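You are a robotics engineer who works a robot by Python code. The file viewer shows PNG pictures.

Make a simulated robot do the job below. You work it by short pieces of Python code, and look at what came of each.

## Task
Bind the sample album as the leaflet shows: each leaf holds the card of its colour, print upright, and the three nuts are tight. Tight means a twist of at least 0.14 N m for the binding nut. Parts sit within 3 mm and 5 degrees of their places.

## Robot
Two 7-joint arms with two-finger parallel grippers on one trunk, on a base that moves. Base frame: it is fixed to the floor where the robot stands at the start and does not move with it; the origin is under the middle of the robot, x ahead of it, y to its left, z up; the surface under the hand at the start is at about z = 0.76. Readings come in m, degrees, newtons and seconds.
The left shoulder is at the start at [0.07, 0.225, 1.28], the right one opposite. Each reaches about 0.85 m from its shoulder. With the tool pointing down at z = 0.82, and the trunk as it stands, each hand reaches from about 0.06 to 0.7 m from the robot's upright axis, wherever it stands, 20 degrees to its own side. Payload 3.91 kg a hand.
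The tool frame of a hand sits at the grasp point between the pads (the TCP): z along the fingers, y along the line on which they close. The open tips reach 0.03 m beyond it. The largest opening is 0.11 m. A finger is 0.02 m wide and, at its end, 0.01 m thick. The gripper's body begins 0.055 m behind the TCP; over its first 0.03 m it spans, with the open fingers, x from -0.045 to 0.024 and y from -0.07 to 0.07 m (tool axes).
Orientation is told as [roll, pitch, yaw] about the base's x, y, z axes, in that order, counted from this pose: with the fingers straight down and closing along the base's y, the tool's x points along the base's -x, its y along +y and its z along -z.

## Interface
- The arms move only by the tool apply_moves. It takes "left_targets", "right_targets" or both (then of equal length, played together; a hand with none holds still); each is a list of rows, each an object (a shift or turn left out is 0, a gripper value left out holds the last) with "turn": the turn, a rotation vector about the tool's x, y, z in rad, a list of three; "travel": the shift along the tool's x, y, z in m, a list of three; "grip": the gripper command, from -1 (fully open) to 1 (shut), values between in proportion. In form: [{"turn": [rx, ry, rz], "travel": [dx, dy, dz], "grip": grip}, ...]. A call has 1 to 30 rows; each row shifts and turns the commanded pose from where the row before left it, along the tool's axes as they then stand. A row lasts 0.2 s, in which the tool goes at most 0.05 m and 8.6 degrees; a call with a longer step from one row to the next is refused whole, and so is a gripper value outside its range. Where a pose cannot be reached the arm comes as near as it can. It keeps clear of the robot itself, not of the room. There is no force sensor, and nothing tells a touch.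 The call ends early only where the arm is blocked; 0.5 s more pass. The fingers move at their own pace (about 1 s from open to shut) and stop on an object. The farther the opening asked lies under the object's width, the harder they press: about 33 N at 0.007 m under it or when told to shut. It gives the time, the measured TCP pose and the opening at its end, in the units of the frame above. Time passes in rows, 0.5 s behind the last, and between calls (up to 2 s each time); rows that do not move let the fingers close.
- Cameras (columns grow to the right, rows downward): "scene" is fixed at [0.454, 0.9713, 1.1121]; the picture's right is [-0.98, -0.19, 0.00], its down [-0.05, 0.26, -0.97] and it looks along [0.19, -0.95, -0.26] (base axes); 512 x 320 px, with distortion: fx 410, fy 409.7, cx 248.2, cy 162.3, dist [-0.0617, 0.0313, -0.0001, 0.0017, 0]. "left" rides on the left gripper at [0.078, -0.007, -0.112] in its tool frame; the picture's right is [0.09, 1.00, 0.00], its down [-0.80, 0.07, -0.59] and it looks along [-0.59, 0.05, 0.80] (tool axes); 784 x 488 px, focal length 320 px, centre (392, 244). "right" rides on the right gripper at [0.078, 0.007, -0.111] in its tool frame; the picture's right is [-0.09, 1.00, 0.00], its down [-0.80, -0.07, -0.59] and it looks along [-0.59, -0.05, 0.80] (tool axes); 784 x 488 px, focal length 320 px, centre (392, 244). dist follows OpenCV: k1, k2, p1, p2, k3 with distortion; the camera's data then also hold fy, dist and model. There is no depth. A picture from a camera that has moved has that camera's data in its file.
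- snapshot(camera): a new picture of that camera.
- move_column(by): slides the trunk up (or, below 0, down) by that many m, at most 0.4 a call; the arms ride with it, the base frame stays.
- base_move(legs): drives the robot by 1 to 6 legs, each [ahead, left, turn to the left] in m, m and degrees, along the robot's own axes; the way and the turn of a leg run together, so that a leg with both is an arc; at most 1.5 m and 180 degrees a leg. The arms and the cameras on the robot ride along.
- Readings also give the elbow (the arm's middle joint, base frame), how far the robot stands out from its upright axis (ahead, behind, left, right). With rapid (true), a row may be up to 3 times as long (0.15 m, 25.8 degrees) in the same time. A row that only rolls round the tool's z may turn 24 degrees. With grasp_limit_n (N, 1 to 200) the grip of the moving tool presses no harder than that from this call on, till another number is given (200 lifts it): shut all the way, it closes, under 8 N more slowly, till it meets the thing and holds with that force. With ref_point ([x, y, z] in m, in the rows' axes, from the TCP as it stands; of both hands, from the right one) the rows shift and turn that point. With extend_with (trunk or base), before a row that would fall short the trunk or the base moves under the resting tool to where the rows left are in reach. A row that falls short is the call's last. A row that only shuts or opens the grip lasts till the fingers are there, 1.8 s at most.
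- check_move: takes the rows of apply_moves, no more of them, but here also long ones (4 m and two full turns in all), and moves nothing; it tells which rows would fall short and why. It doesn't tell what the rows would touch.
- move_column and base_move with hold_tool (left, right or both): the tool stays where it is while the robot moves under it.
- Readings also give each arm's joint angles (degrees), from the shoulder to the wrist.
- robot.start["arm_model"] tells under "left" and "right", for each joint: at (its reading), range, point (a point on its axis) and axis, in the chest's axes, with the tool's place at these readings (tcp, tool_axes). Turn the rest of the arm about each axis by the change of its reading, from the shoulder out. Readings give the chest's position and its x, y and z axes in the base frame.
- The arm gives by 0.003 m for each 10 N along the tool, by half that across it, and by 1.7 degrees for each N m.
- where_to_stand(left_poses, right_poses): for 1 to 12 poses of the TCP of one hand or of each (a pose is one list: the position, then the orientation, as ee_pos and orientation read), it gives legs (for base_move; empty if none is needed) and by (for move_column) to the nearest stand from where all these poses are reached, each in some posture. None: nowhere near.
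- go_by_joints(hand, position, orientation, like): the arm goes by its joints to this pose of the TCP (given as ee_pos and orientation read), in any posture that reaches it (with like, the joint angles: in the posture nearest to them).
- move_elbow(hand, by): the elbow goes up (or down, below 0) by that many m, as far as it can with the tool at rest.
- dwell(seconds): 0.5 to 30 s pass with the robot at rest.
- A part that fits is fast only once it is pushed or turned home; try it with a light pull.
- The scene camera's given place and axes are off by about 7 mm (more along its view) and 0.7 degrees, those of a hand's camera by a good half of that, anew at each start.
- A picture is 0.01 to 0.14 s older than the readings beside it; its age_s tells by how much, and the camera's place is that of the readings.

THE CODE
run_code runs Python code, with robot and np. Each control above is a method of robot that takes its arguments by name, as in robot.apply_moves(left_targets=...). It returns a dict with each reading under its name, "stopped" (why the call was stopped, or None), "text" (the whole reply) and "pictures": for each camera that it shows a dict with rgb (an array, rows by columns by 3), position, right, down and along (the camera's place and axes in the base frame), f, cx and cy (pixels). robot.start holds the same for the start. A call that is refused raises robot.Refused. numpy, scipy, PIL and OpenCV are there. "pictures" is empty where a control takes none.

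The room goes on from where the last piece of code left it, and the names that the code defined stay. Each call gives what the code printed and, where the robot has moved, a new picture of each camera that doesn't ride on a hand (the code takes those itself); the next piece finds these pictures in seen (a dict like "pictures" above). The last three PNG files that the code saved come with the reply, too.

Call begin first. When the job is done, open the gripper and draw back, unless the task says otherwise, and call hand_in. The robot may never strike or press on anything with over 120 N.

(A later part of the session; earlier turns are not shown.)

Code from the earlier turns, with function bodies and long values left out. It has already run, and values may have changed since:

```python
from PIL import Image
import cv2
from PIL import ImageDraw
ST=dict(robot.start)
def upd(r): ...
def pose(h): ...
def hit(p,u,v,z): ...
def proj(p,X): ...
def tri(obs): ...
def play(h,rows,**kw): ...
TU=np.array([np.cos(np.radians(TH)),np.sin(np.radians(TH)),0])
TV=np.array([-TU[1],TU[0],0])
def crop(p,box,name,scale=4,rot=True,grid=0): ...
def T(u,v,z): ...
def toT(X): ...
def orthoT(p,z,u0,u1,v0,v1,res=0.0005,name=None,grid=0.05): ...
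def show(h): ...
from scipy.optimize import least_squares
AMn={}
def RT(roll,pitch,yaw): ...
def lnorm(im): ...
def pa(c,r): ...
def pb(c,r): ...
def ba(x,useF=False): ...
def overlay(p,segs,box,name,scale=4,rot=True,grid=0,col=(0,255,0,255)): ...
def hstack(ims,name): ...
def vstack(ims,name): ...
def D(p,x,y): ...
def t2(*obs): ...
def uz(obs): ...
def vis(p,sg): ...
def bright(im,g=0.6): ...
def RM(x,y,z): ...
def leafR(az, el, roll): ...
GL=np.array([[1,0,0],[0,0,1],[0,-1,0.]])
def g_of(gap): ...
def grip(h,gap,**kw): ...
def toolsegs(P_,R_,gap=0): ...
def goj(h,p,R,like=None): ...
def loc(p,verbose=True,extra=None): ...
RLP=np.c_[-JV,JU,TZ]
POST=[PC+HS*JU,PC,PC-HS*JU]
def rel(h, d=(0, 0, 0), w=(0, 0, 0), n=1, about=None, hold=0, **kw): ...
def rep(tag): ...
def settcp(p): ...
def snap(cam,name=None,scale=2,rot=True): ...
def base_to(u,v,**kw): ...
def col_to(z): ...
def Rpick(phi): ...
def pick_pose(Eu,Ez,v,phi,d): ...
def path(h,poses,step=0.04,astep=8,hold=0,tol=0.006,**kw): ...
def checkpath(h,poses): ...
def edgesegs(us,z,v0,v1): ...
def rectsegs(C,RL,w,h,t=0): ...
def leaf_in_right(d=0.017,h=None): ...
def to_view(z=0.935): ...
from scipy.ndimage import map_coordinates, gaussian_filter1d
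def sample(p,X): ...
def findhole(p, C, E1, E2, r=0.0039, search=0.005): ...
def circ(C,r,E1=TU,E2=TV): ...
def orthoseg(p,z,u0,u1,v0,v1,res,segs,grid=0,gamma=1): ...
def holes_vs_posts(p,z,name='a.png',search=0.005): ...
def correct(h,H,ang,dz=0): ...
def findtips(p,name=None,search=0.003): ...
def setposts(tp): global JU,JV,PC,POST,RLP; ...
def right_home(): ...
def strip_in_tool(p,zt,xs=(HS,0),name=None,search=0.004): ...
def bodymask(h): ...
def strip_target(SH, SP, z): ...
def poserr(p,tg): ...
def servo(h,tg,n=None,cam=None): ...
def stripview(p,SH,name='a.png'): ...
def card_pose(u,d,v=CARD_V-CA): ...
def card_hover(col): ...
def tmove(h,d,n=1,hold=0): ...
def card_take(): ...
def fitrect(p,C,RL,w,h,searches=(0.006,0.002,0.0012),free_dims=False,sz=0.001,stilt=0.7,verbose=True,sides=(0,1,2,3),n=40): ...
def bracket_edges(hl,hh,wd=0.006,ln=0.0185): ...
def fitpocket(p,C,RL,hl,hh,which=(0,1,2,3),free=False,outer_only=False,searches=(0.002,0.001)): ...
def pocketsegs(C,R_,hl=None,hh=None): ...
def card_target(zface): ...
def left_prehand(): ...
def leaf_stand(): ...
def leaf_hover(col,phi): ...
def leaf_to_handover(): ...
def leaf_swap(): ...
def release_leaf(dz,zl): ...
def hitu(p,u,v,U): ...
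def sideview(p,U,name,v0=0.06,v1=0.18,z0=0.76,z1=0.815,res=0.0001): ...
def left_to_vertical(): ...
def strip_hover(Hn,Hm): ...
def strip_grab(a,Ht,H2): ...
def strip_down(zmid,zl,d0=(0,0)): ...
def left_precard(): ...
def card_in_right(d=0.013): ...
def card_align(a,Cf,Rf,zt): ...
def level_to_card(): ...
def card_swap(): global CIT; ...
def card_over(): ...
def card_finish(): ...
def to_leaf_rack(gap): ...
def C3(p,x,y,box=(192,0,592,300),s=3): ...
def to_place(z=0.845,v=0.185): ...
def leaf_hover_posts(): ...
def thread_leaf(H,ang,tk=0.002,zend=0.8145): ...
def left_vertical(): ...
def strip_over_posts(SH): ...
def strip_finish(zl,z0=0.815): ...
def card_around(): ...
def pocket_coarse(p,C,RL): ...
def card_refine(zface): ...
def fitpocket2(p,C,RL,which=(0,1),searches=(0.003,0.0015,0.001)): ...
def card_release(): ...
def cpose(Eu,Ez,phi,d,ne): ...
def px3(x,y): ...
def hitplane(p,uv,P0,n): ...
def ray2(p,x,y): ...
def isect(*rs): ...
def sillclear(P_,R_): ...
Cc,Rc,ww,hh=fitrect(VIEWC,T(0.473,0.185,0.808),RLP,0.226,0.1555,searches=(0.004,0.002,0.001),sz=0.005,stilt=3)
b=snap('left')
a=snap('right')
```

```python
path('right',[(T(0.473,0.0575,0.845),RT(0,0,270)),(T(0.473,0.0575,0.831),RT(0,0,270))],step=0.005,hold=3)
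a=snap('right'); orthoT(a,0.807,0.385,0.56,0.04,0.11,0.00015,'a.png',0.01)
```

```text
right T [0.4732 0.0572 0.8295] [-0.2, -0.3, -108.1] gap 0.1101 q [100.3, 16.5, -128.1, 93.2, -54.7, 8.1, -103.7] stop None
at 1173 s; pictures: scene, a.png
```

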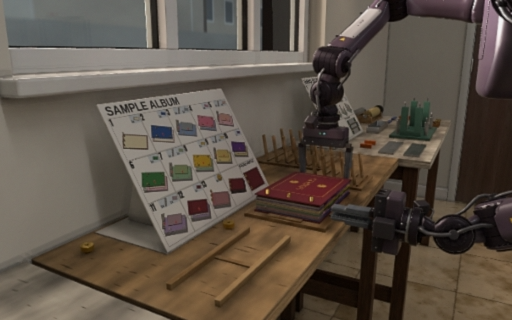

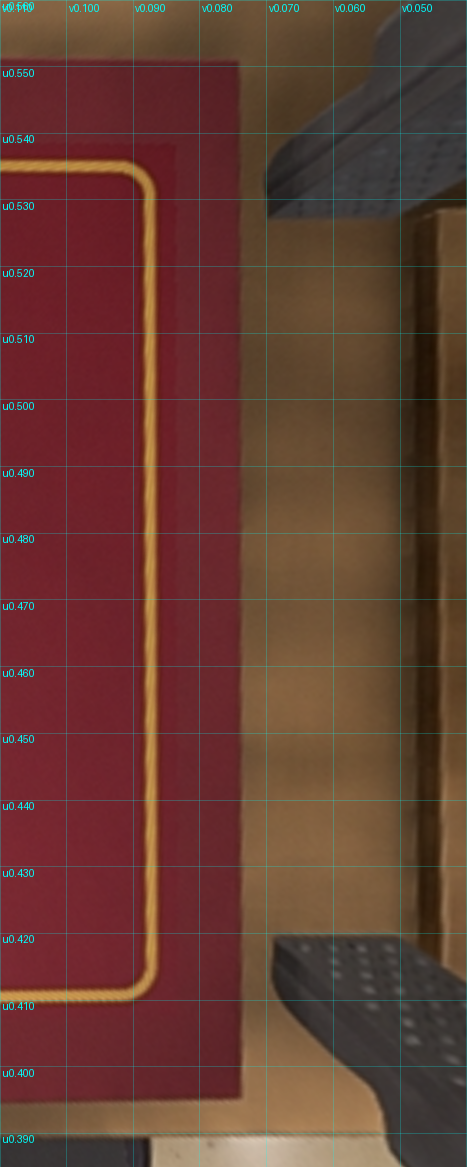

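```python
def cover_state(b):
    # height band and left end of the cover's near edge, seen from the front
    zs=np.arange(0.816,0.800,-0.0001); c=sample(b,np.array([[T(0.395,v,z) for v in np.arange(0.286,0.294,0.001)] for z in zs])).mean(1)
    m=(c[:,0]>1.6*c[:,1])&(c[:,1]<75); zc=zs[m].mean() if m.any() else np.nan
    vs=np.arange(0.294,0.306,0.0001); c=sample(b,np.array([T(0.395,v,zc) for v in vs])); k=np.argmax(gaussian_filter1d(c[:,1].astype(float),3,order=1))
    return round(float(zc),4),round(float(vs[k]),4)
b=snap('left'); z0_,v0_=cover_state(b); print(z0_,v0_)
rel('right',T(0,0.0045,0),n=4,hold=1)
for i in range(8):
    rel('right',T(0,0.0005,0),n=1,hold=1)
    b=snap('left'); z_,v_=cover_state(b); print(i,z_,v_,np.round(toT(pose('right')[0]),4))
    if z_<z0_-0.002 or v_>v0_+0.0014: break
sideview(b,0.3965,'a.png',v0=0.21,v1=0.32,z0=0.76,z1=0.825,res=0.0001)
a=snap('right'); orthoT(a,0.807,0.385,0.56,0.04,0.11,0.0003,'b.png',0.01)
```

```text
0.8106 0.301
0 0.8106 0.301 [0.4746 0.0626 0.829 ]
1 0.8107 0.3009 [0.4744 0.0625 0.829 ]
2 0.8106 0.301 [0.4745 0.0625 0.829 ]
3 0.8106 0.3009 [0.4728 0.0621 0.8316]
4 0.8106 0.301 [0.4729 0.0621 0.8316]
5 0.8055 0.2989 [0.4723 0.0646 0.8296]
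at 1177 s; pictures: scene, a.png, b.png
```

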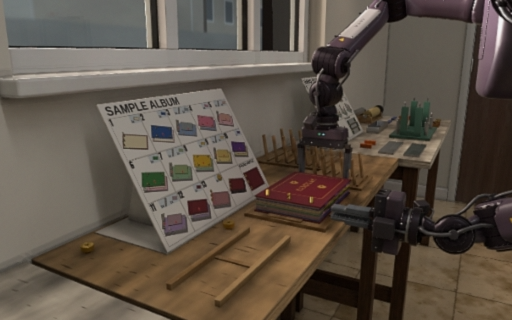

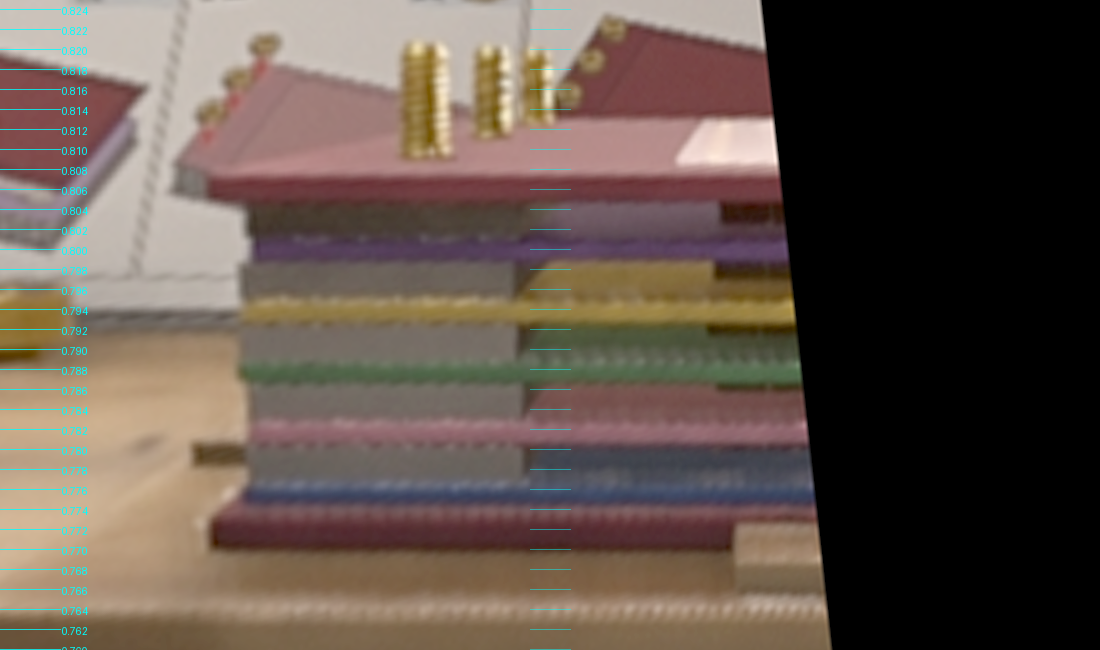

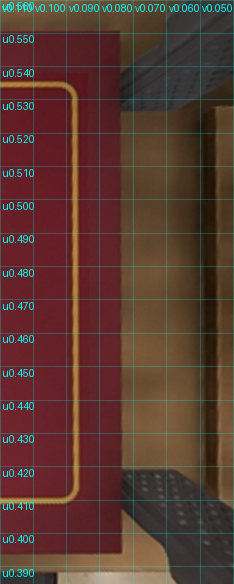

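```python
SIDE0=b
rel('right',T(0,-0.006,0),n=3); rel('right',T(0,0,0.06),n=3)
path('right',[(T(0.477,0.22,0.935),RT(0,0,270))],hold=3)
a=settcp(loc(snap('right'))); VIEWC=a
Cc,Rc,ww,hh=fitrect(a,T(0.473,0.187,0.807),RLP,0.226,0.1555,searches=(0.004,0.002,0.001),sz=0.005,stilt=3,free_dims=False)
for a_ in(-1,1):
    for b_ in(-1,1): print(np.round(toT(Cc+Rc@[a_*0.113,b_*0.0778,0]),4))
orthoT(a,0.807,0.38,0.57,0.06,0.32,0.0003,'a.png',0.02)
path('left',[(T(0.335,0.30,0.845),RLP@GL)])
left_vertical()
path('left',[(T(0.545,0.391,0.92),RT(0,0,0),0.05)],hold=3)
n1=snap('left','b.png')
```

```text
right T [0.4775 0.221  0.9349] [-0.2, 0.2, -108.1] gap 0.1101 q [106.3, -6.4, -115.5, 76.6, -66.5, 22.0, -95.7] stop None
loc n 56 res 0.066 d [-0.08 -0.76 -0.43] [ 0.01 -0.03 -0.07]
rect d mm [-0.84  0.78  0.69] deg [-1.    0.41 -0.07] dims [0.226  0.1555] inl 83 / 160
[0.3958 0.3007 0.8099]
[0.5514 0.301  0.8071]
[0.3962 0.0747 0.8082]
[0.5518 0.075  0.8055]
left T [0.3367 0.3004 0.8445] [-89.8, -0.3, 72.1] gap 0.0061 q [-37.2, 29.3, -42.6, 113.1, 53.2, 19.5, 103.0] stop None
right T [ 0.4187 -0.0991  1.0721] [-0.2, 0.4, 71.4] gap 0.1101 q [142.4, 49.7, -130.2, 119.9, -77.3, 28.1, 62.7] stop None
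left T [0.4194 0.2593 0.95  ] [-90.1, 0.0, 71.6] gap 0.0061 q [-26.3, 24.0, -42.7, 126.6, 46.9, 0.4, 87.6] stop None
left T [0.4609 0.281  1.0003] [-0.3, 0.2, -63.2] gap 0.0061 q [107.5, 36.5, -102.7, 105.8, -84.1, 13.0, 112.8] stop None
left T [0.5457 0.3908 0.9212] [0.0, -0.3, -18.5] gap 0.0506 q [96.4, 37.5, -119.1, 80.6, -65.4, 8.7, 132.9] stop None
at 1198 s; pictures: scene, a.png, b.png
```

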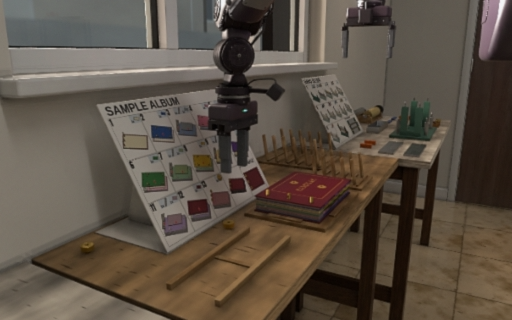

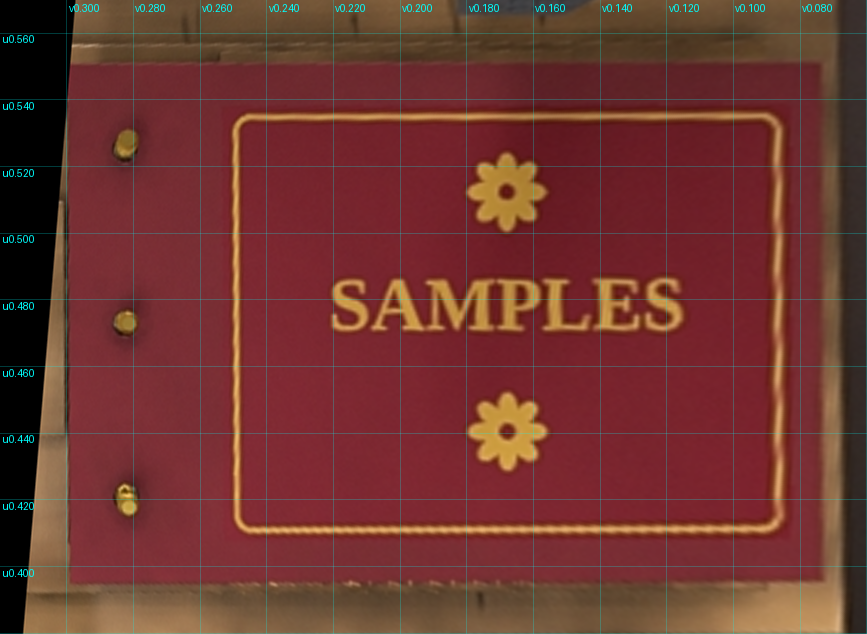

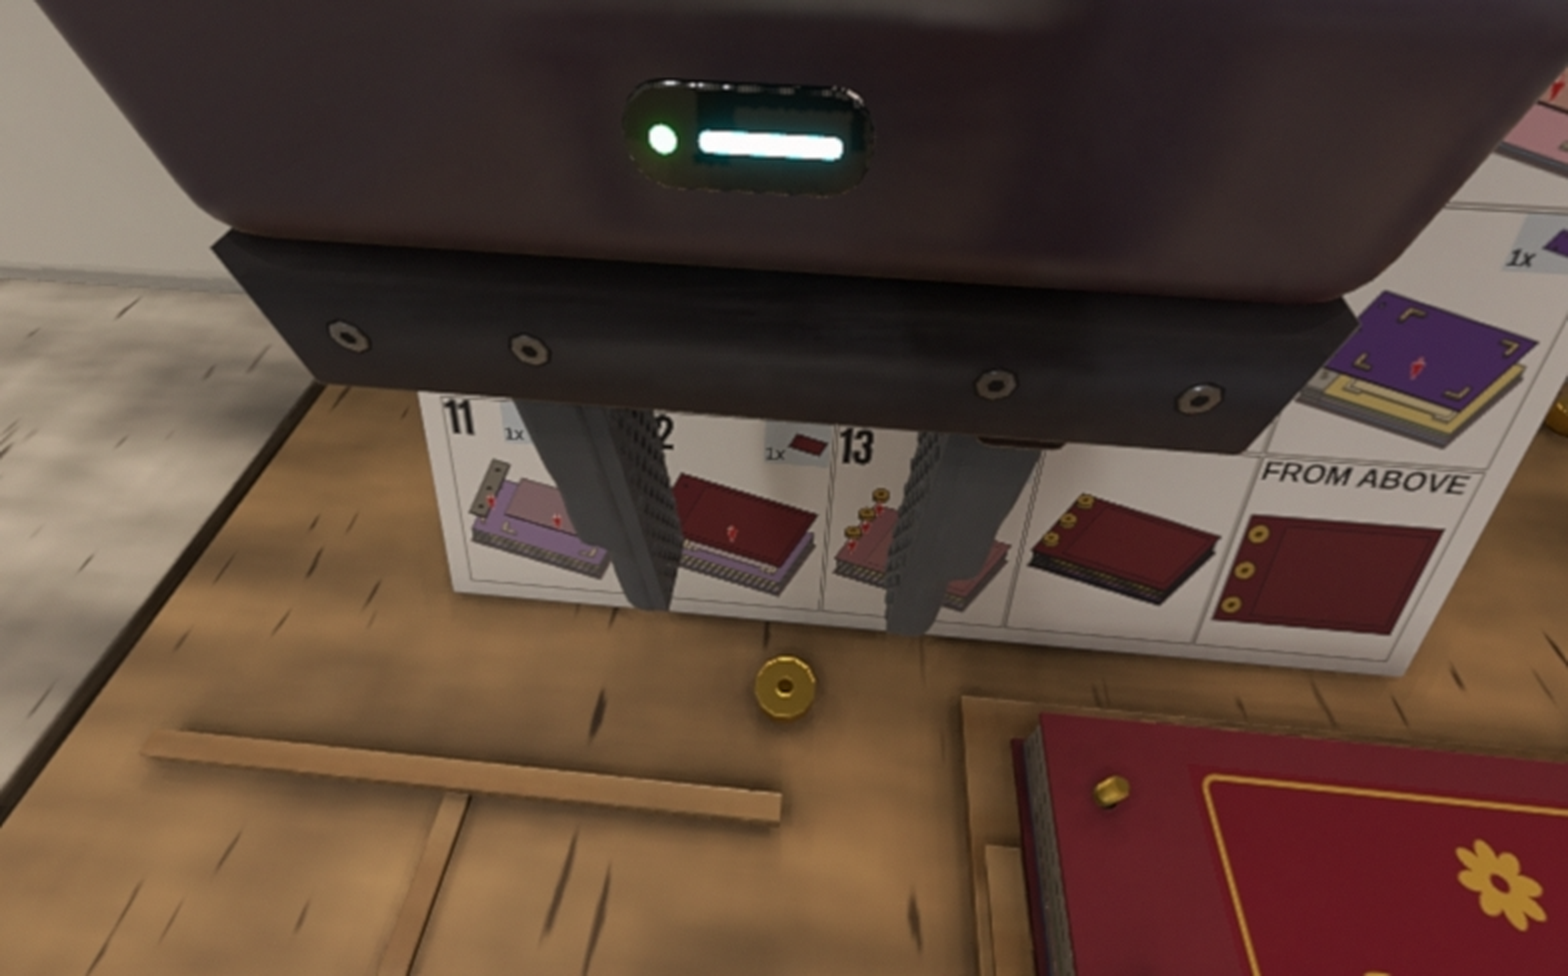

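```python
path('left',[(T(0.560,0.391,0.82),RT(0,0,0),0.05)],hold=3,step=0.02)
n2=snap('left')
overlay(n2,toolsegs(*n2['tcp'],0.05),(312,80,472,220),'a.png',7,grid=10)
crop(n1,(362,115,422,175),'b.png',12,grid=10)
print([ (j['range']) for j in robot.start['arm_model']['left']['joints']] if 'joints' in robot.start['arm_model']['left'] else AMn['left']['rng'])
```

```text
left T [0.5613 0.3929 0.8186] [0.0, -0.2, -18.4] gap 0.0506 q [82.5, 28.8, -120.9, 63.0, -55.6, 8.6, 128.0] stop None
[[ -66.  170.]
 [ -23.  147.]
 [-147.  147.]
 [   2.  144.]
 [ -84.   84.]
 [-115.  115.]
 [-172.  172.]]
at 1200 s; pictures: scene, a.png, b.png
```

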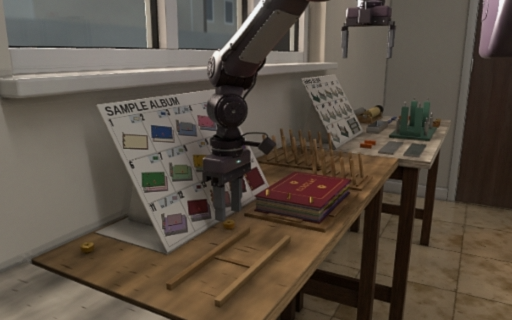

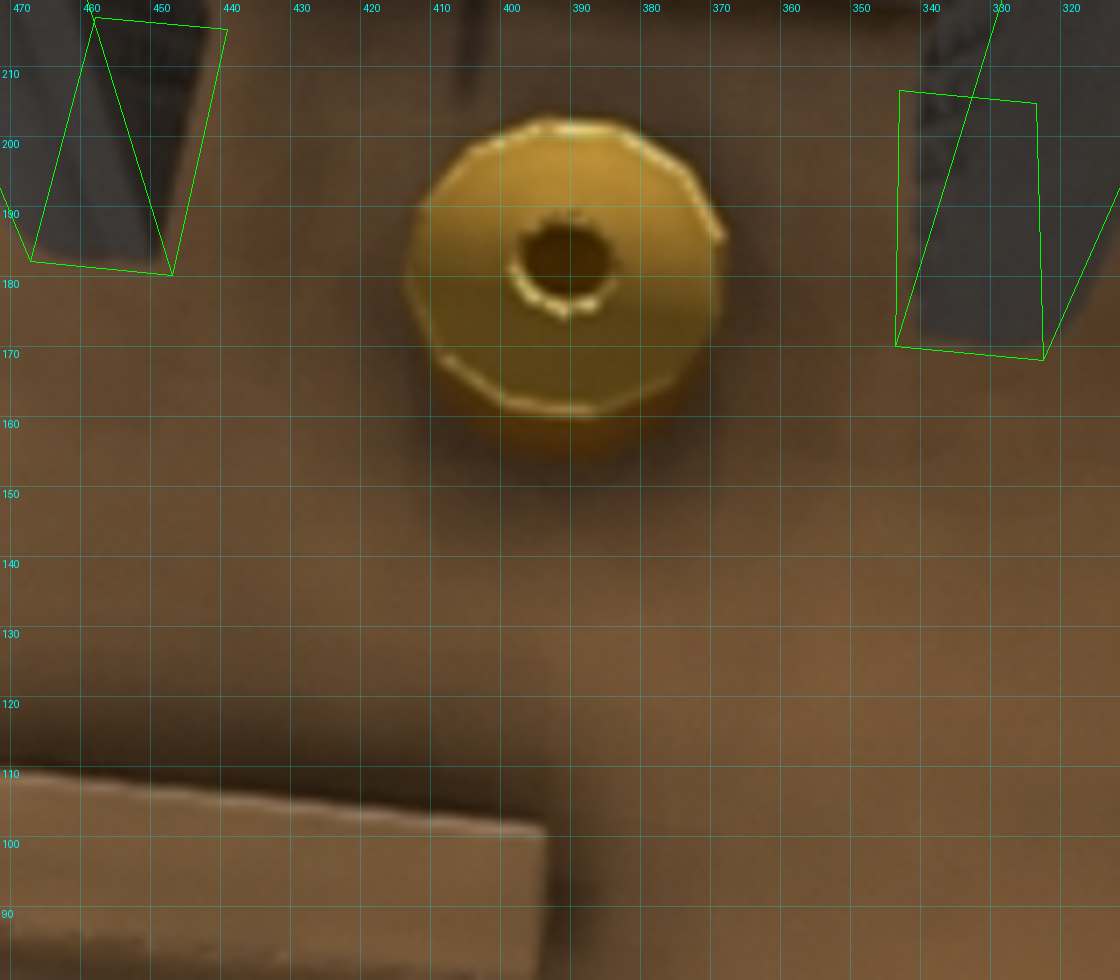

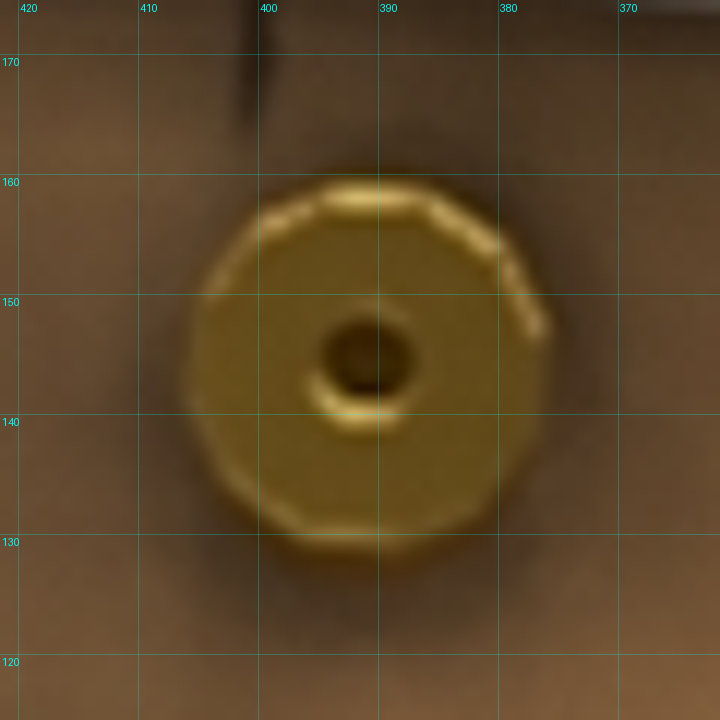

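```python
X,e=tri([(n1,390.8,144.3),(n2,390.7,181.6)]); print(toT(X),e)
n1l=settcp(loc(n1)); 
for p_ in(n1,n2): print(toT(hit(p_,*( (390.8,144.3) if p_ is n1 else (390.7,181.6)),0.772)) if True else '')
zt=X[2]
im=orthoT(n2,zt,toT(X)[0]-0.02,toT(X)[0]+0.02,toT(X)[1]-0.02,toT(X)[1]+0.02,0.00005,None,0.005); bright(im,0.7).save('a.png')
bright(crop(SIDE0,(410,140,460,200),None,14,grid=10),0.8).save('b.png')
```

```text
[0.56093039 0.39120887 0.7759383 ] [array([0.1, 0. ]), array([-0.1, -0. ])]
loc n 63 res 0.045 d [0.75 0.19 0.1 ] [-0.09  0.02  0.02]
[0.56231936 0.39127232 0.772     ]
[0.56280448 0.39141722 0.772     ]
at 1200 s; pictures: a.png, b.png
```

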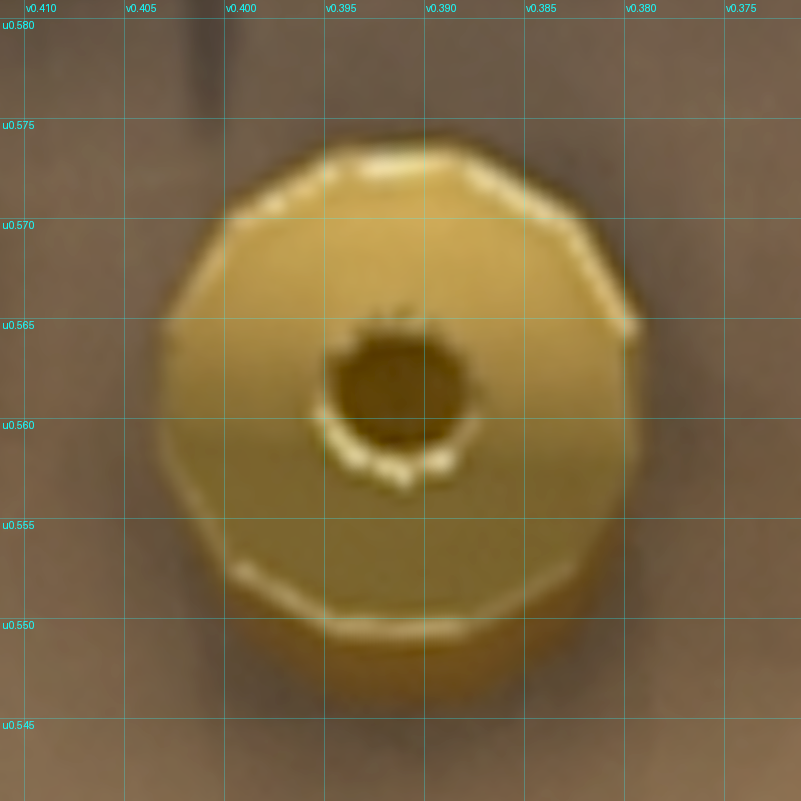

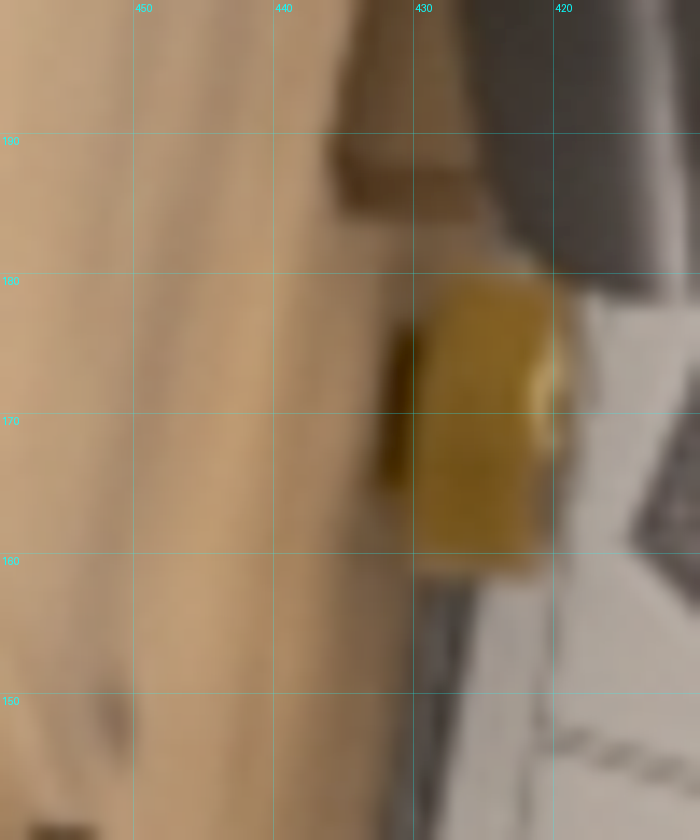

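```python
def nutview(p,zt=0.019,half=0.018,res=0.00006,name=None,mark=True):
    P_,R_=p['tcp']; n=int(half/res); I,J=np.meshgrid(np.arange(-n,n+1),np.arange(-n,n+1),indexing='ij')
    X=P_+R_[:,2]*zt+I[...,None]*res*R_[:,0]-J[...,None]*res*R_[:,1]; uv=proj(p,X).astype(np.float32)
    im=bright(Image.fromarray(cv2.remap(p['rgb'],uv[...,0],uv[...,1],cv2.INTER_CUBIC)),0.7); d=ImageDraw.Draw(im,'RGBA')
    if mark:
        th=np.radians(15+30*np.arange(13)); r=0.012/np.cos(np.radians(15))/res
        d.line([(n+r*np.cos(t),n+r*np.sin(t)) for t in th],fill=(0,255,0,160)); d.line([(n-8,n),(n+8,n)],fill=(0,255,0,255)); d.line([(n,n-8),(n,n+8)],fill=(0,255,0,255))
    if name: im.save(name)
    return im
def roll(h,deg,dz=0,hold=0,step=24,**kw):
    # deg>0: clockwise seen from above (about the tool's z)
    n=max(1,int(np.ceil(abs(deg)/step)))
    return play(h,[{'turn':[0,0,float(np.radians(deg)/n)],'travel':[0,0,float(dz/n)]}]*n+[{'travel':[0,0,0]}]*hold,**kw)
path('left',[(T(0.5615,0.3913,0.805),RT(0,0,0),0.034),(T(0.5615,0.3913,0.7935),RT(0,0,0))],step=0.005,hold=3)
a0=snap('left')
grip('left',0,grasp_limit_n=15); upd(robot.dwell(seconds=0.5)); show('left'); aA=snap('left')
hstack([nutview(a0),nutview(aA)],'a.png')
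```

```text
left T [0.5604 0.3913 0.7947] [0.0, -0.1, -18.0] gap 0.0346 q [79.0, 26.7, -120.8, 58.7, -53.7, 8.7, 127.3] stop None
left gap 0.0228
left T [0.5621 0.3898 0.7947] [0.1, 0.1, -18.0] gap 0.0227 q [79.0, 26.4, -120.9, 58.2, -54.1, 9.1, 127.2] stop None
at 1204 s; pictures: scene, a.png
```

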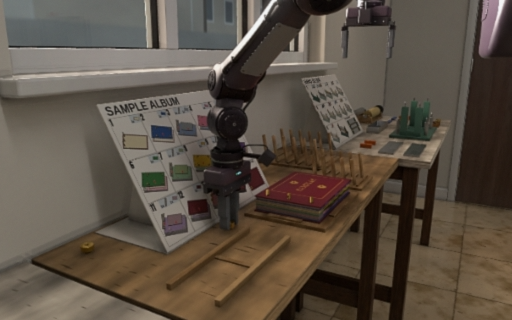

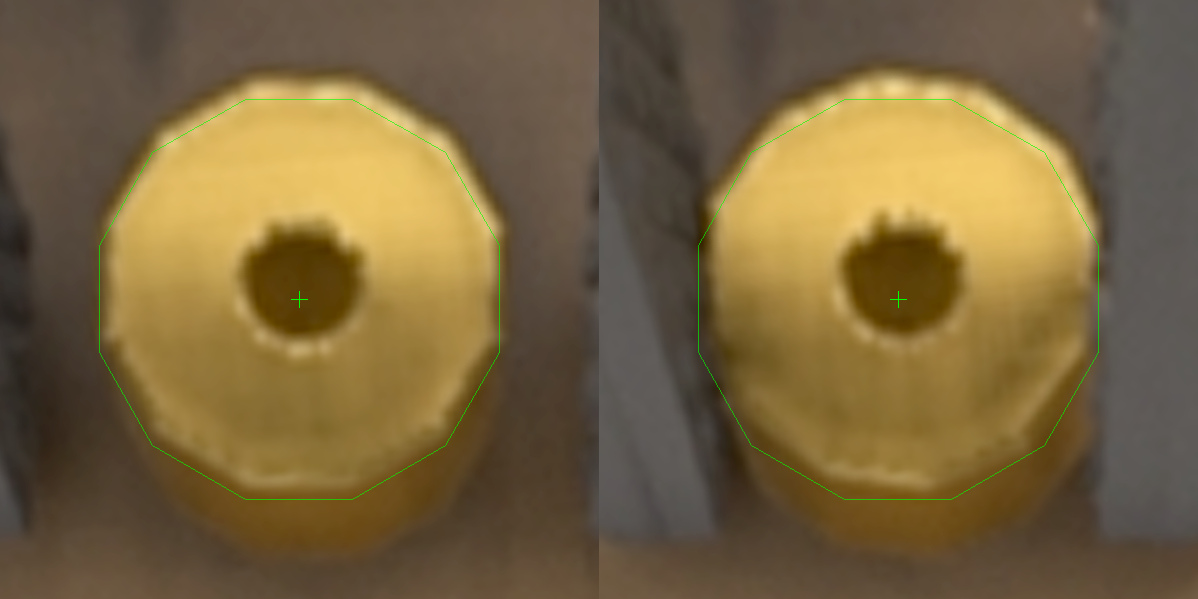

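```python
grip('left',0.032); roll('left',90,hold=2); show('left'); aB0=snap('left')
grip('left',0,grasp_limit_n=15); upd(robot.dwell(seconds=0.5)); aB=snap('left')
grip('left',0.032); roll('left',-90,hold=2); show('left')
grip('left',0,grasp_limit_n=15); upd(robot.dwell(seconds=0.5)); aC=snap('left')
hstack([nutview(x,res=0.00008) for x in(aB0,aB,aC)],'a.png')
```

```text
left gap 0.0316
left T [0.561  0.3928 0.7946] [-0.4, 0.1, -107.9] gap 0.0316 q [80.7, 25.5, -124.8, 58.7, -52.0, 11.5, 39.4] stop None
left gap 0.0228
left gap 0.0315
left T [0.561  0.3933 0.7948] [0.0, 0.3, -17.9] gap 0.0315 q [69.9, 29.0, -99.8, 54.2, -64.1, -3.2, 115.7] stop None
left gap 0.0227
at 1212 s; pictures: scene, a.png
```

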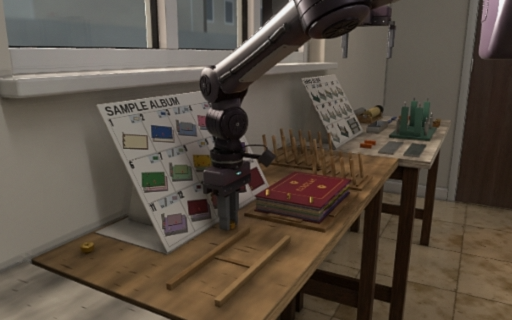

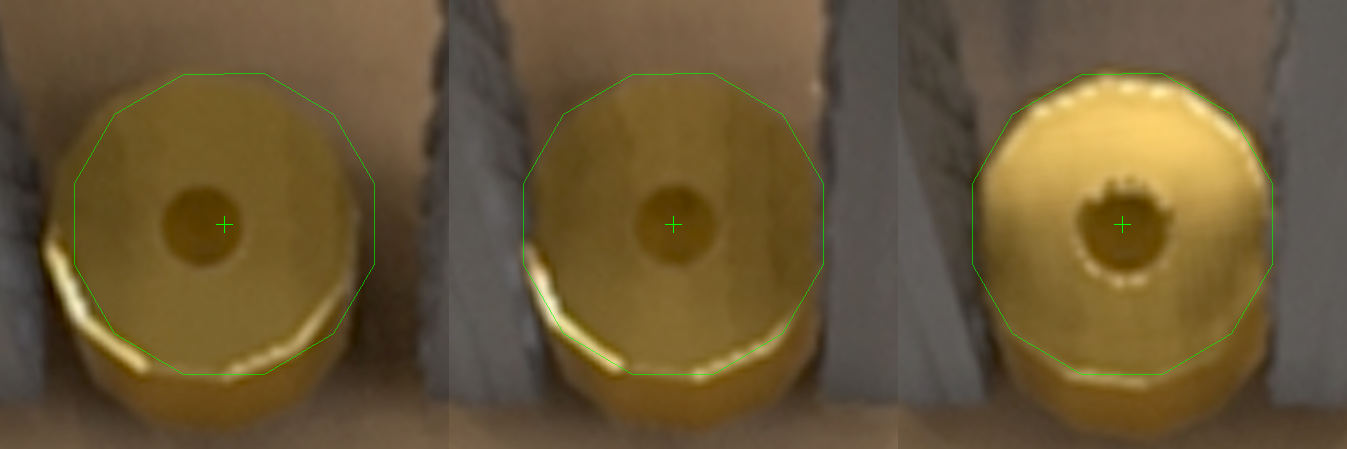

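```python
grip('left',0,grasp_limit_n=200)
path('left',[(T(0.555,0.39,0.885),RT(0,0,0)),(np.r_[POST[0][:2],0.885],RT(0,0,0))],step=0.02,hold=3)
a=snap('left'); al=settcp(loc(a)); print(toT(al['tcp'][0]))
nutview(a,name='b.png')
overlay(al,[circ(X,0.002) for X in POST]+[circ(np.r_[X[:2],0.807],0.0039) for X in POST],(332,0,452,220),'a.png',5)
```

```text
left gap 0.0221
left T [0.5242 0.2843 0.8853] [0.1, 0.1, -18.4] gap 0.0221 q [78.7, 28.1, -98.1, 77.4, -74.7, -6.9, 138.2] stop None
loc n 28 res 0.026 d [ 0.74 -0.21 -0.47] [-0.05  0.04  0.01]
[0.52492239 0.28400073 0.88521904]
at 1216 s; pictures: scene, b.png, a.png
```

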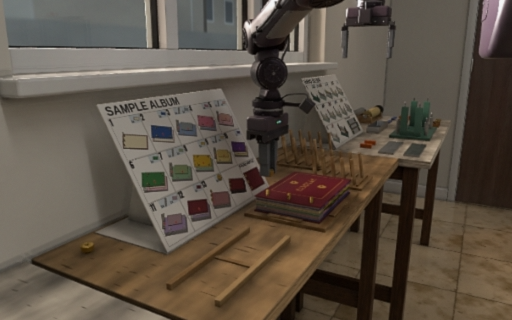

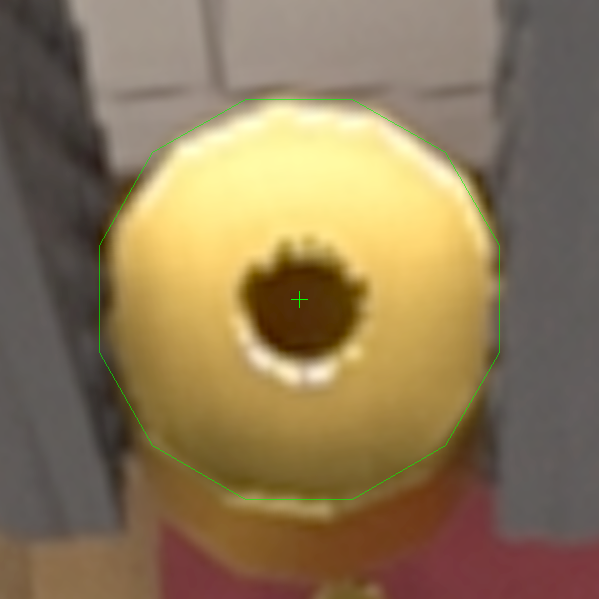

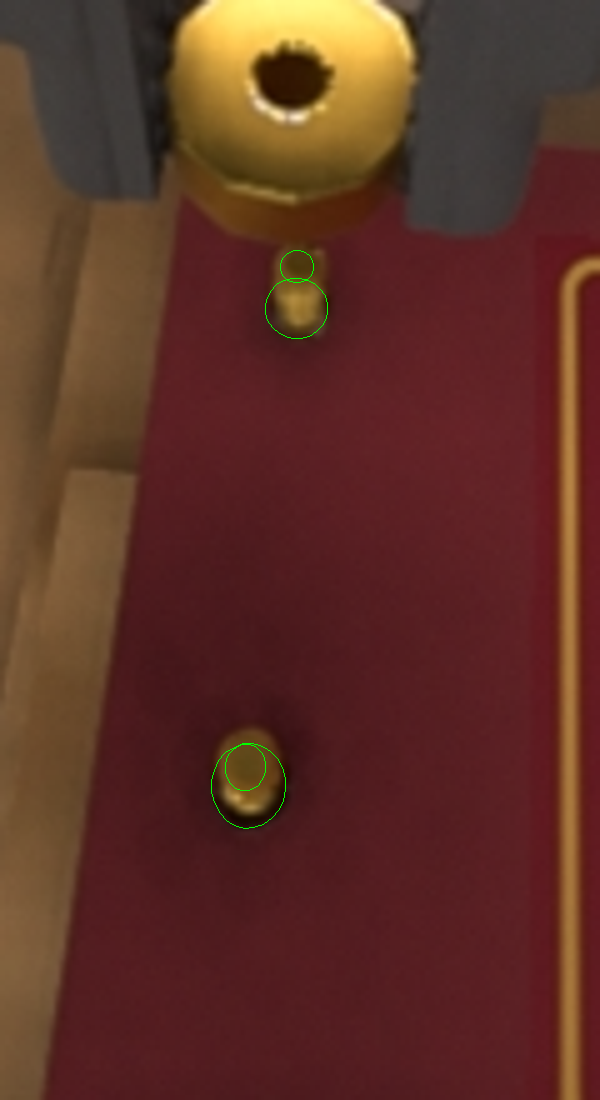

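```python
def tipview(p,k,z=0.820,half=0.008):
    X=POST[k]; t=toT(X); P_,R_=p['tcp']
    return orthoseg(p,z,t[0]-half,t[0]+half,t[1]-half,t[1]+half,0.00004,[(circ(X,0.002),(255,0,0,255))],grid=0.002,gamma=0.6)
i0=hstack([tipview(al,0),tipview(al,1)],None)
d=np.r_[POST[0][:2],0.858]-al['tcp'][0]+T(0.0008,-0.0002,0)
rel('left',d,n=5,hold=3); show('left')
a=snap('left'); al2=settcp(loc(a)); print(toT(al2['tcp'][0]),toT(a['tcp'][0]))
hstack([i0,tipview(al2,1)],'a.png')
```

```text
left T [0.5257 0.2821 0.8594] [0.1, 0.1, -18.4] gap 0.0221 q [76.2, 26.6, -99.0, 74.2, -71.9, -7.9, 136.4] stop None
loc n 21 res 0.039 d [ 0.61  0.3  -0.  ] [ 0.01 -0.   -0.03]
[0.52578291 0.28269236 0.85926316] [0.52517115 0.28239569 0.8592639 ]
at 1217 s; pictures: scene, a.png
```

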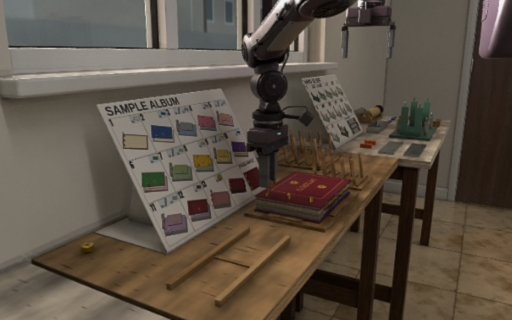

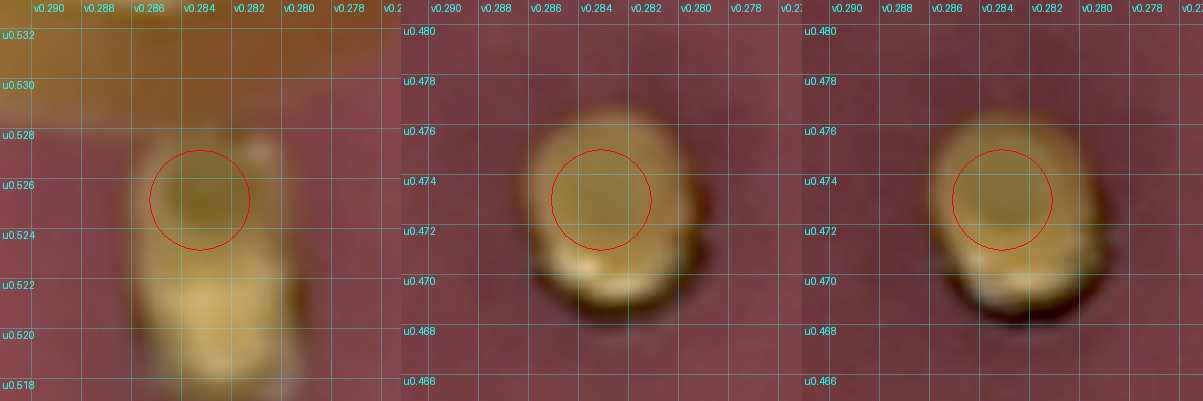

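```python
def where(h='left'):
    a=snap(h); al=settcp(loc(a,False)); return al,toT(al['tcp'][0])
rel('left',T(0.0002,0.0005,-0.003),n=2,hold=2)
al,t=where(); print(np.round(t,4)); zc=t[2]; ims=[]
for i in range(5):
    tmove('left',(0,0,0.002),n=2,hold=2); zc-=0.002
    al,t=where(); print(i,np.round(t,4),'lag mm',round((t[2]-zc)*1000,2),ST['stopped'])
    if t[2]-zc>0.0016: break
hstack([nutview(al),tipview(al,1)],'a.png')
```

```text
[0.5261 0.2828 0.8556]
0 [0.5256 0.2825 0.8537] lag mm 0.05 None
1 [0.5262 0.2826 0.8515] lag mm -0.15 None
2 [0.5259 0.2827 0.8502] lag mm 0.6 None
3 [0.526  0.2826 0.8471] lag mm -0.53 None
loc: few points 5
4 [0.5252 0.284  0.847 ] lag mm 1.33 None
at 1223 s; pictures: scene, a.png
```

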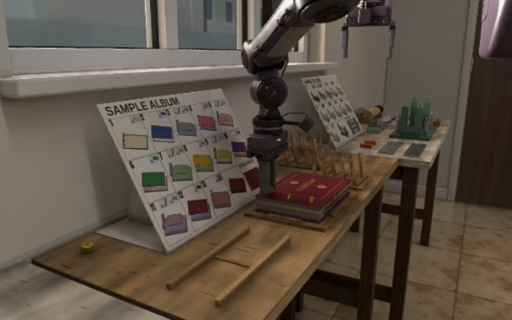

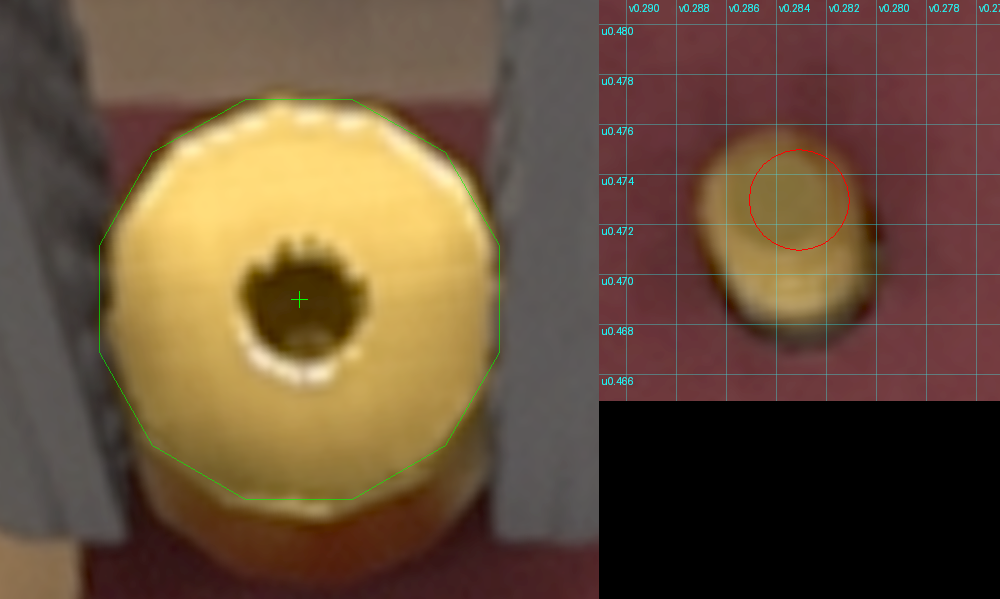

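```python
grip('left',0,grasp_limit_n=15); show('left')
ims=[nutview(snap('left'),res=0.0001)]
for i in range(3):
    roll('left',90,dz=0.0003,hold=1,step=15); show('left'); ims.append(nutview(snap('left'),res=0.0001))
    if ST['stopped']: break
hstack(ims,'a.png')
```

```text
left gap 0.0222
left T [0.5246 0.2839 0.8469] [0.0, 0.1, -18.4] gap 0.0222 q [74.8, 26.0, -99.4, 72.4, -70.5, -8.3, 135.3] stop None
left T [0.5245 0.2835 0.8466] [-0.1, 0.1, -108.8] gap 0.0222 q [85.8, 22.9, -118.1, 75.9, -60.2, 3.0, 53.7] stop None
left T [0.5249 0.2836 0.8457] [0.0, -0.1, 161.3] gap 0.0229 q [90.5, 19.6, -128.0, 76.9, -52.8, 8.4, -31.1] stop None
left T [0.5252 0.2836 0.8441] [-0.1, 0.1, 71.2] gap 0.0229 q [89.6, 20.0, -127.1, 76.6, -53.2, 7.6, -121.8] stop None
at 1229 s; pictures: scene, a.png
```

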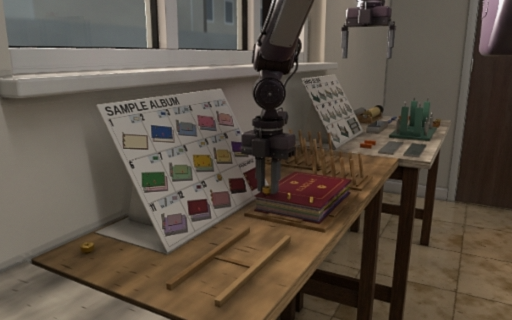

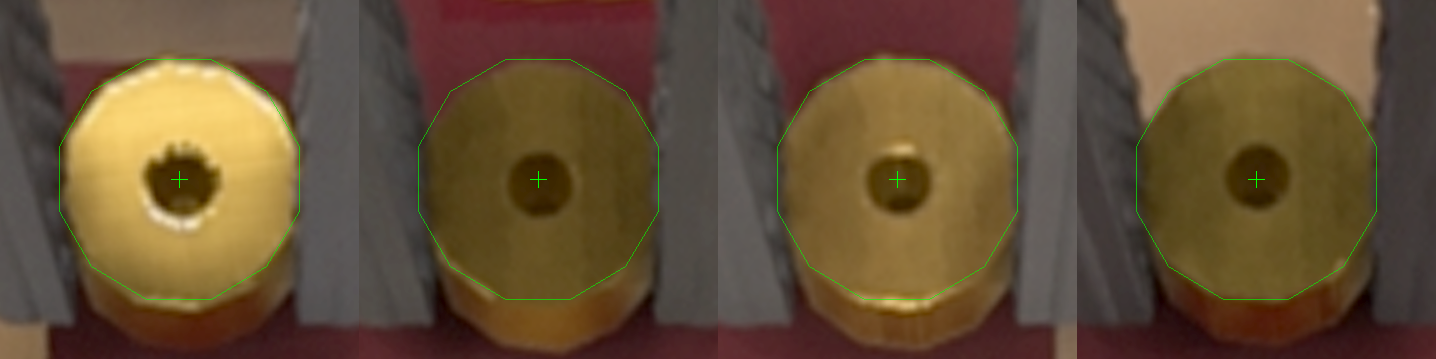

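```python
def fitnut(p,C,name=None,span=1.9):
    # outline of the 12-sided top face; C = first guess of its centre (height kept)
    away=toT(C-p['position']); a0=np.arctan2(away[1],away[0]); best=None
    for it in range(3):
        th=a0+np.linspace(-span,span,120); w=0.0025 if it==0 else 0.0013; rs=np.arange(0.0122-w,0.0122+w,0.00005); d=np.cos(th)[:,None]*TU+np.sin(th)[:,None]*TV
        c=sample(p,C+rs[None,:,None]*d[:,None,:]); y=(c[...,1]-c[...,2])/(c[...,1]+c[...,2]+20)+0.0*c[...,0]
        g=-gaussian_filter1d(np.sqrt(c[...,1])-0.8*np.sqrt(c[...,2]),4,axis=1,order=1); g[:,:4]=0; g[:,-4:]=0
        re=rs[g.argmax(1)]*1000; sol=[]
        for ph in (0,10,20):
            def f(x):
                t=(th-x[3]+np.pi/12)%(np.pi/6)-np.pi/12; return x[0]*np.cos(th)+x[1]*np.sin(th)+x[2]/np.cos(t)-re
            sol.append(least_squares(f,[0,0,12,np.radians(ph)],loss='cauchy',f_scale=0.12))
        s=min(sol,key=lambda s:s.cost); C=C+(s.x[0]*TU+s.x[1]*TV)/1000
    ph=np.degrees(s.x[3])%30; t=toT(C); tt=np.radians(ph+15+30*np.arange(13)); r=s.x[2]/1000/np.cos(np.pi/12)
    im=orthoseg(p,C[2],t[0]-0.018,t[0]+0.018,t[1]-0.018,t[1]+0.018,0.00009,[([C+r*(np.cos(x)*TU+np.sin(x)*TV) for x in tt],(0,255,0,140))],gamma=0.7)
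    print('nut',np.round(t,4),'r',round(s.x[2],2),'phase',round(ph,1),'res',round(float(np.median(abs(s.fun))),3)); return C,s.x[2],ph,im
grip('left',0.034)
roll('left',-285,hold=2); show('left')
a=snap('left'); P_,R_=a['tcp']; C_,r_,ph_,im=fitnut(a,P_+R_[:,2]*0.018)
hstack([im,nutview(a,res=0.00009),tipview(a,1)],'a.png')
```

```text
left gap 0.0335
left T [0.525  0.2839 0.8452] [0.1, 0.0, -3.6] gap 0.0335 q [64.9, 26.2, -82.9, 69.6, -77.6, -19.5, 143.7] stop None
nut [0.5248 0.2824 0.8276] r 12.34 phase 22.0 res 0.11
at 1233 s; pictures: scene, a.png
```

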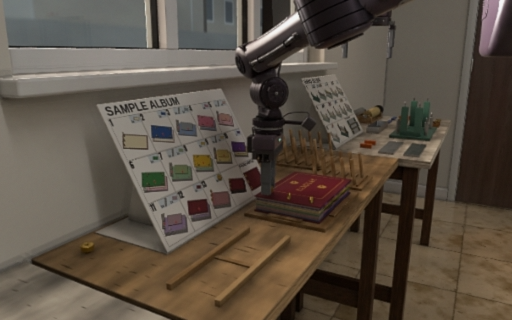

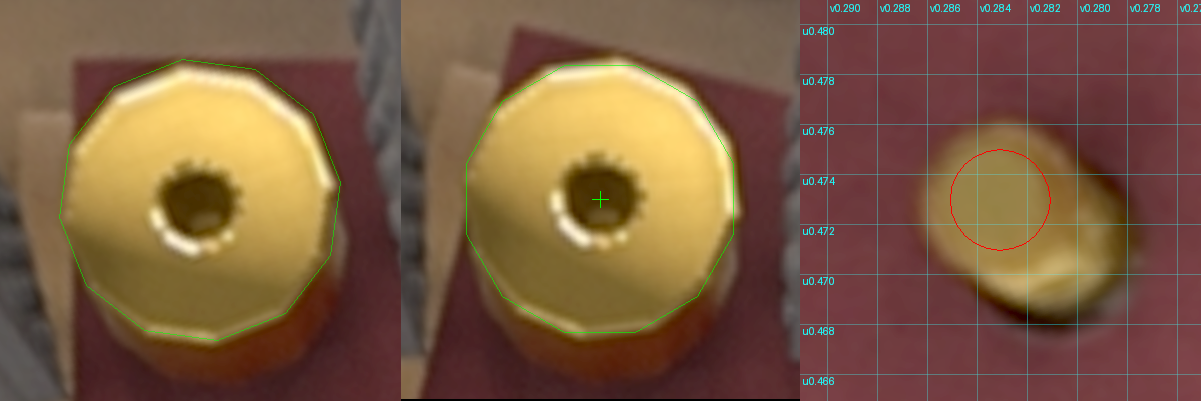

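```python
def fittip(p,X):
    C=X-[0,0,0.002]; away=toT(C-p['position']); a0=np.arctan2(away[1],away[0])
    for it in range(3):
        th=a0+np.linspace(-1.7,1.7,30); rs=np.arange(0.0055 if it==0 else 0.0042,0.0012,-0.00005); d=np.cos(th)[:,None]*TU+np.sin(th)[:,None]*TV
        c=sample(p,C+rs[None,:,None]*d[:,None,:]); g=gaussian_filter1d(np.sqrt(c[...,1])-0.8*np.sqrt(c[...,2]),4,axis=1,order=1); g[:,:5]=0;g[:,-5:]=0
        re=rs[g.argmax(1)]*1000; A=np.c_[np.cos(th),np.sin(th),np.ones(len(th))]
        s=least_squares(lambda x:np.r_[A@x-re,(x[2]-3.0)*2.0],[0,0,3],loss='cauchy',f_scale=0.2); C=C+(s.x[0]*TU+s.x[1]*TV)/1000
    return C
def nutstate(k,ref,zg):
    a=snap('left'); P_,R_=a['tcp']; c=a['position']
    Cm=fittip(a,POST[ref]); ax=Cm+(POST[k]-POST[ref])
    C_,r_,ph_,im=fitnut(a,np.r_[ax[:2],zg]); d=C_-c; t=((ax-c)[:2]@d[:2])/(d[:2]@d[:2]); zn=(c+t*d)[2]
    # height relative to the readings' z; offset of the hand's axis from the post
    off=toT(np.r_[(ax-P_)[:2],0]); print('nut top z',round(zn,4),'zt',round(P_[2]-zn,4),'post-hand mm',np.round(off[:2]*1000,2)); return zn,ph_,off,P_[2]-zn,im
def stroke(deg=315,dz=0.001,N=15):
    grip('left',0,grasp_limit_n=N); assert 0.0205<ST['left_finger_gap']<0.0255
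    roll('left',deg,dz=dz,hold=1,step=21); show('left'); assert not ST['stopped']
    grip('left',0.033); roll('left',-deg,hold=2)
zn,ph_,off,zt,im=nutstate(0,1,0.827); ims=[im]
for i in range(2):
    rel('left',off*0.7+T(0,0,0.0197-zt),n=1,hold=1)
    stroke(); zn,ph_,off,zt,im=nutstate(0,1,zn-0.001); ims.append(im)
hstack(ims,'a.png')
```

```text
nut [0.5252 0.2825 0.827 ] r 12.29 phase 21.4 res 0.128
nut top z 0.8264 zt 0.0192 post-hand mm [0.35 0.73]
left gap 0.0242
left T [0.5261 0.2834 0.8433] [0.1, 0.1, 41.2] gap 0.023 q [92.9, 17.4, -133.7, 77.4, -48.1, 11.2, -147.9] stop None
left gap 0.0324
nut [0.5252 0.2821 0.8254] r 12.35 phase 22.0 res 0.099
nut top z 0.8248 zt 0.0197 post-hand mm [-0.38  0.25]
left gap 0.0228
left T [0.525  0.2829 0.844 ] [0.0, -0.1, 41.2] gap 0.0228 q [91.7, 18.3, -131.3, 77.1, -50.2, 9.6, -149.4] stop None
left gap 0.0325
nut [0.5267 0.2835 0.8238] r 12.53 phase 7.5 res 0.099
nut top z 0.8251 zt 0.0184 post-hand mm [ 0.36 -0.41]
at 1252 s; pictures: scene, a.png
```

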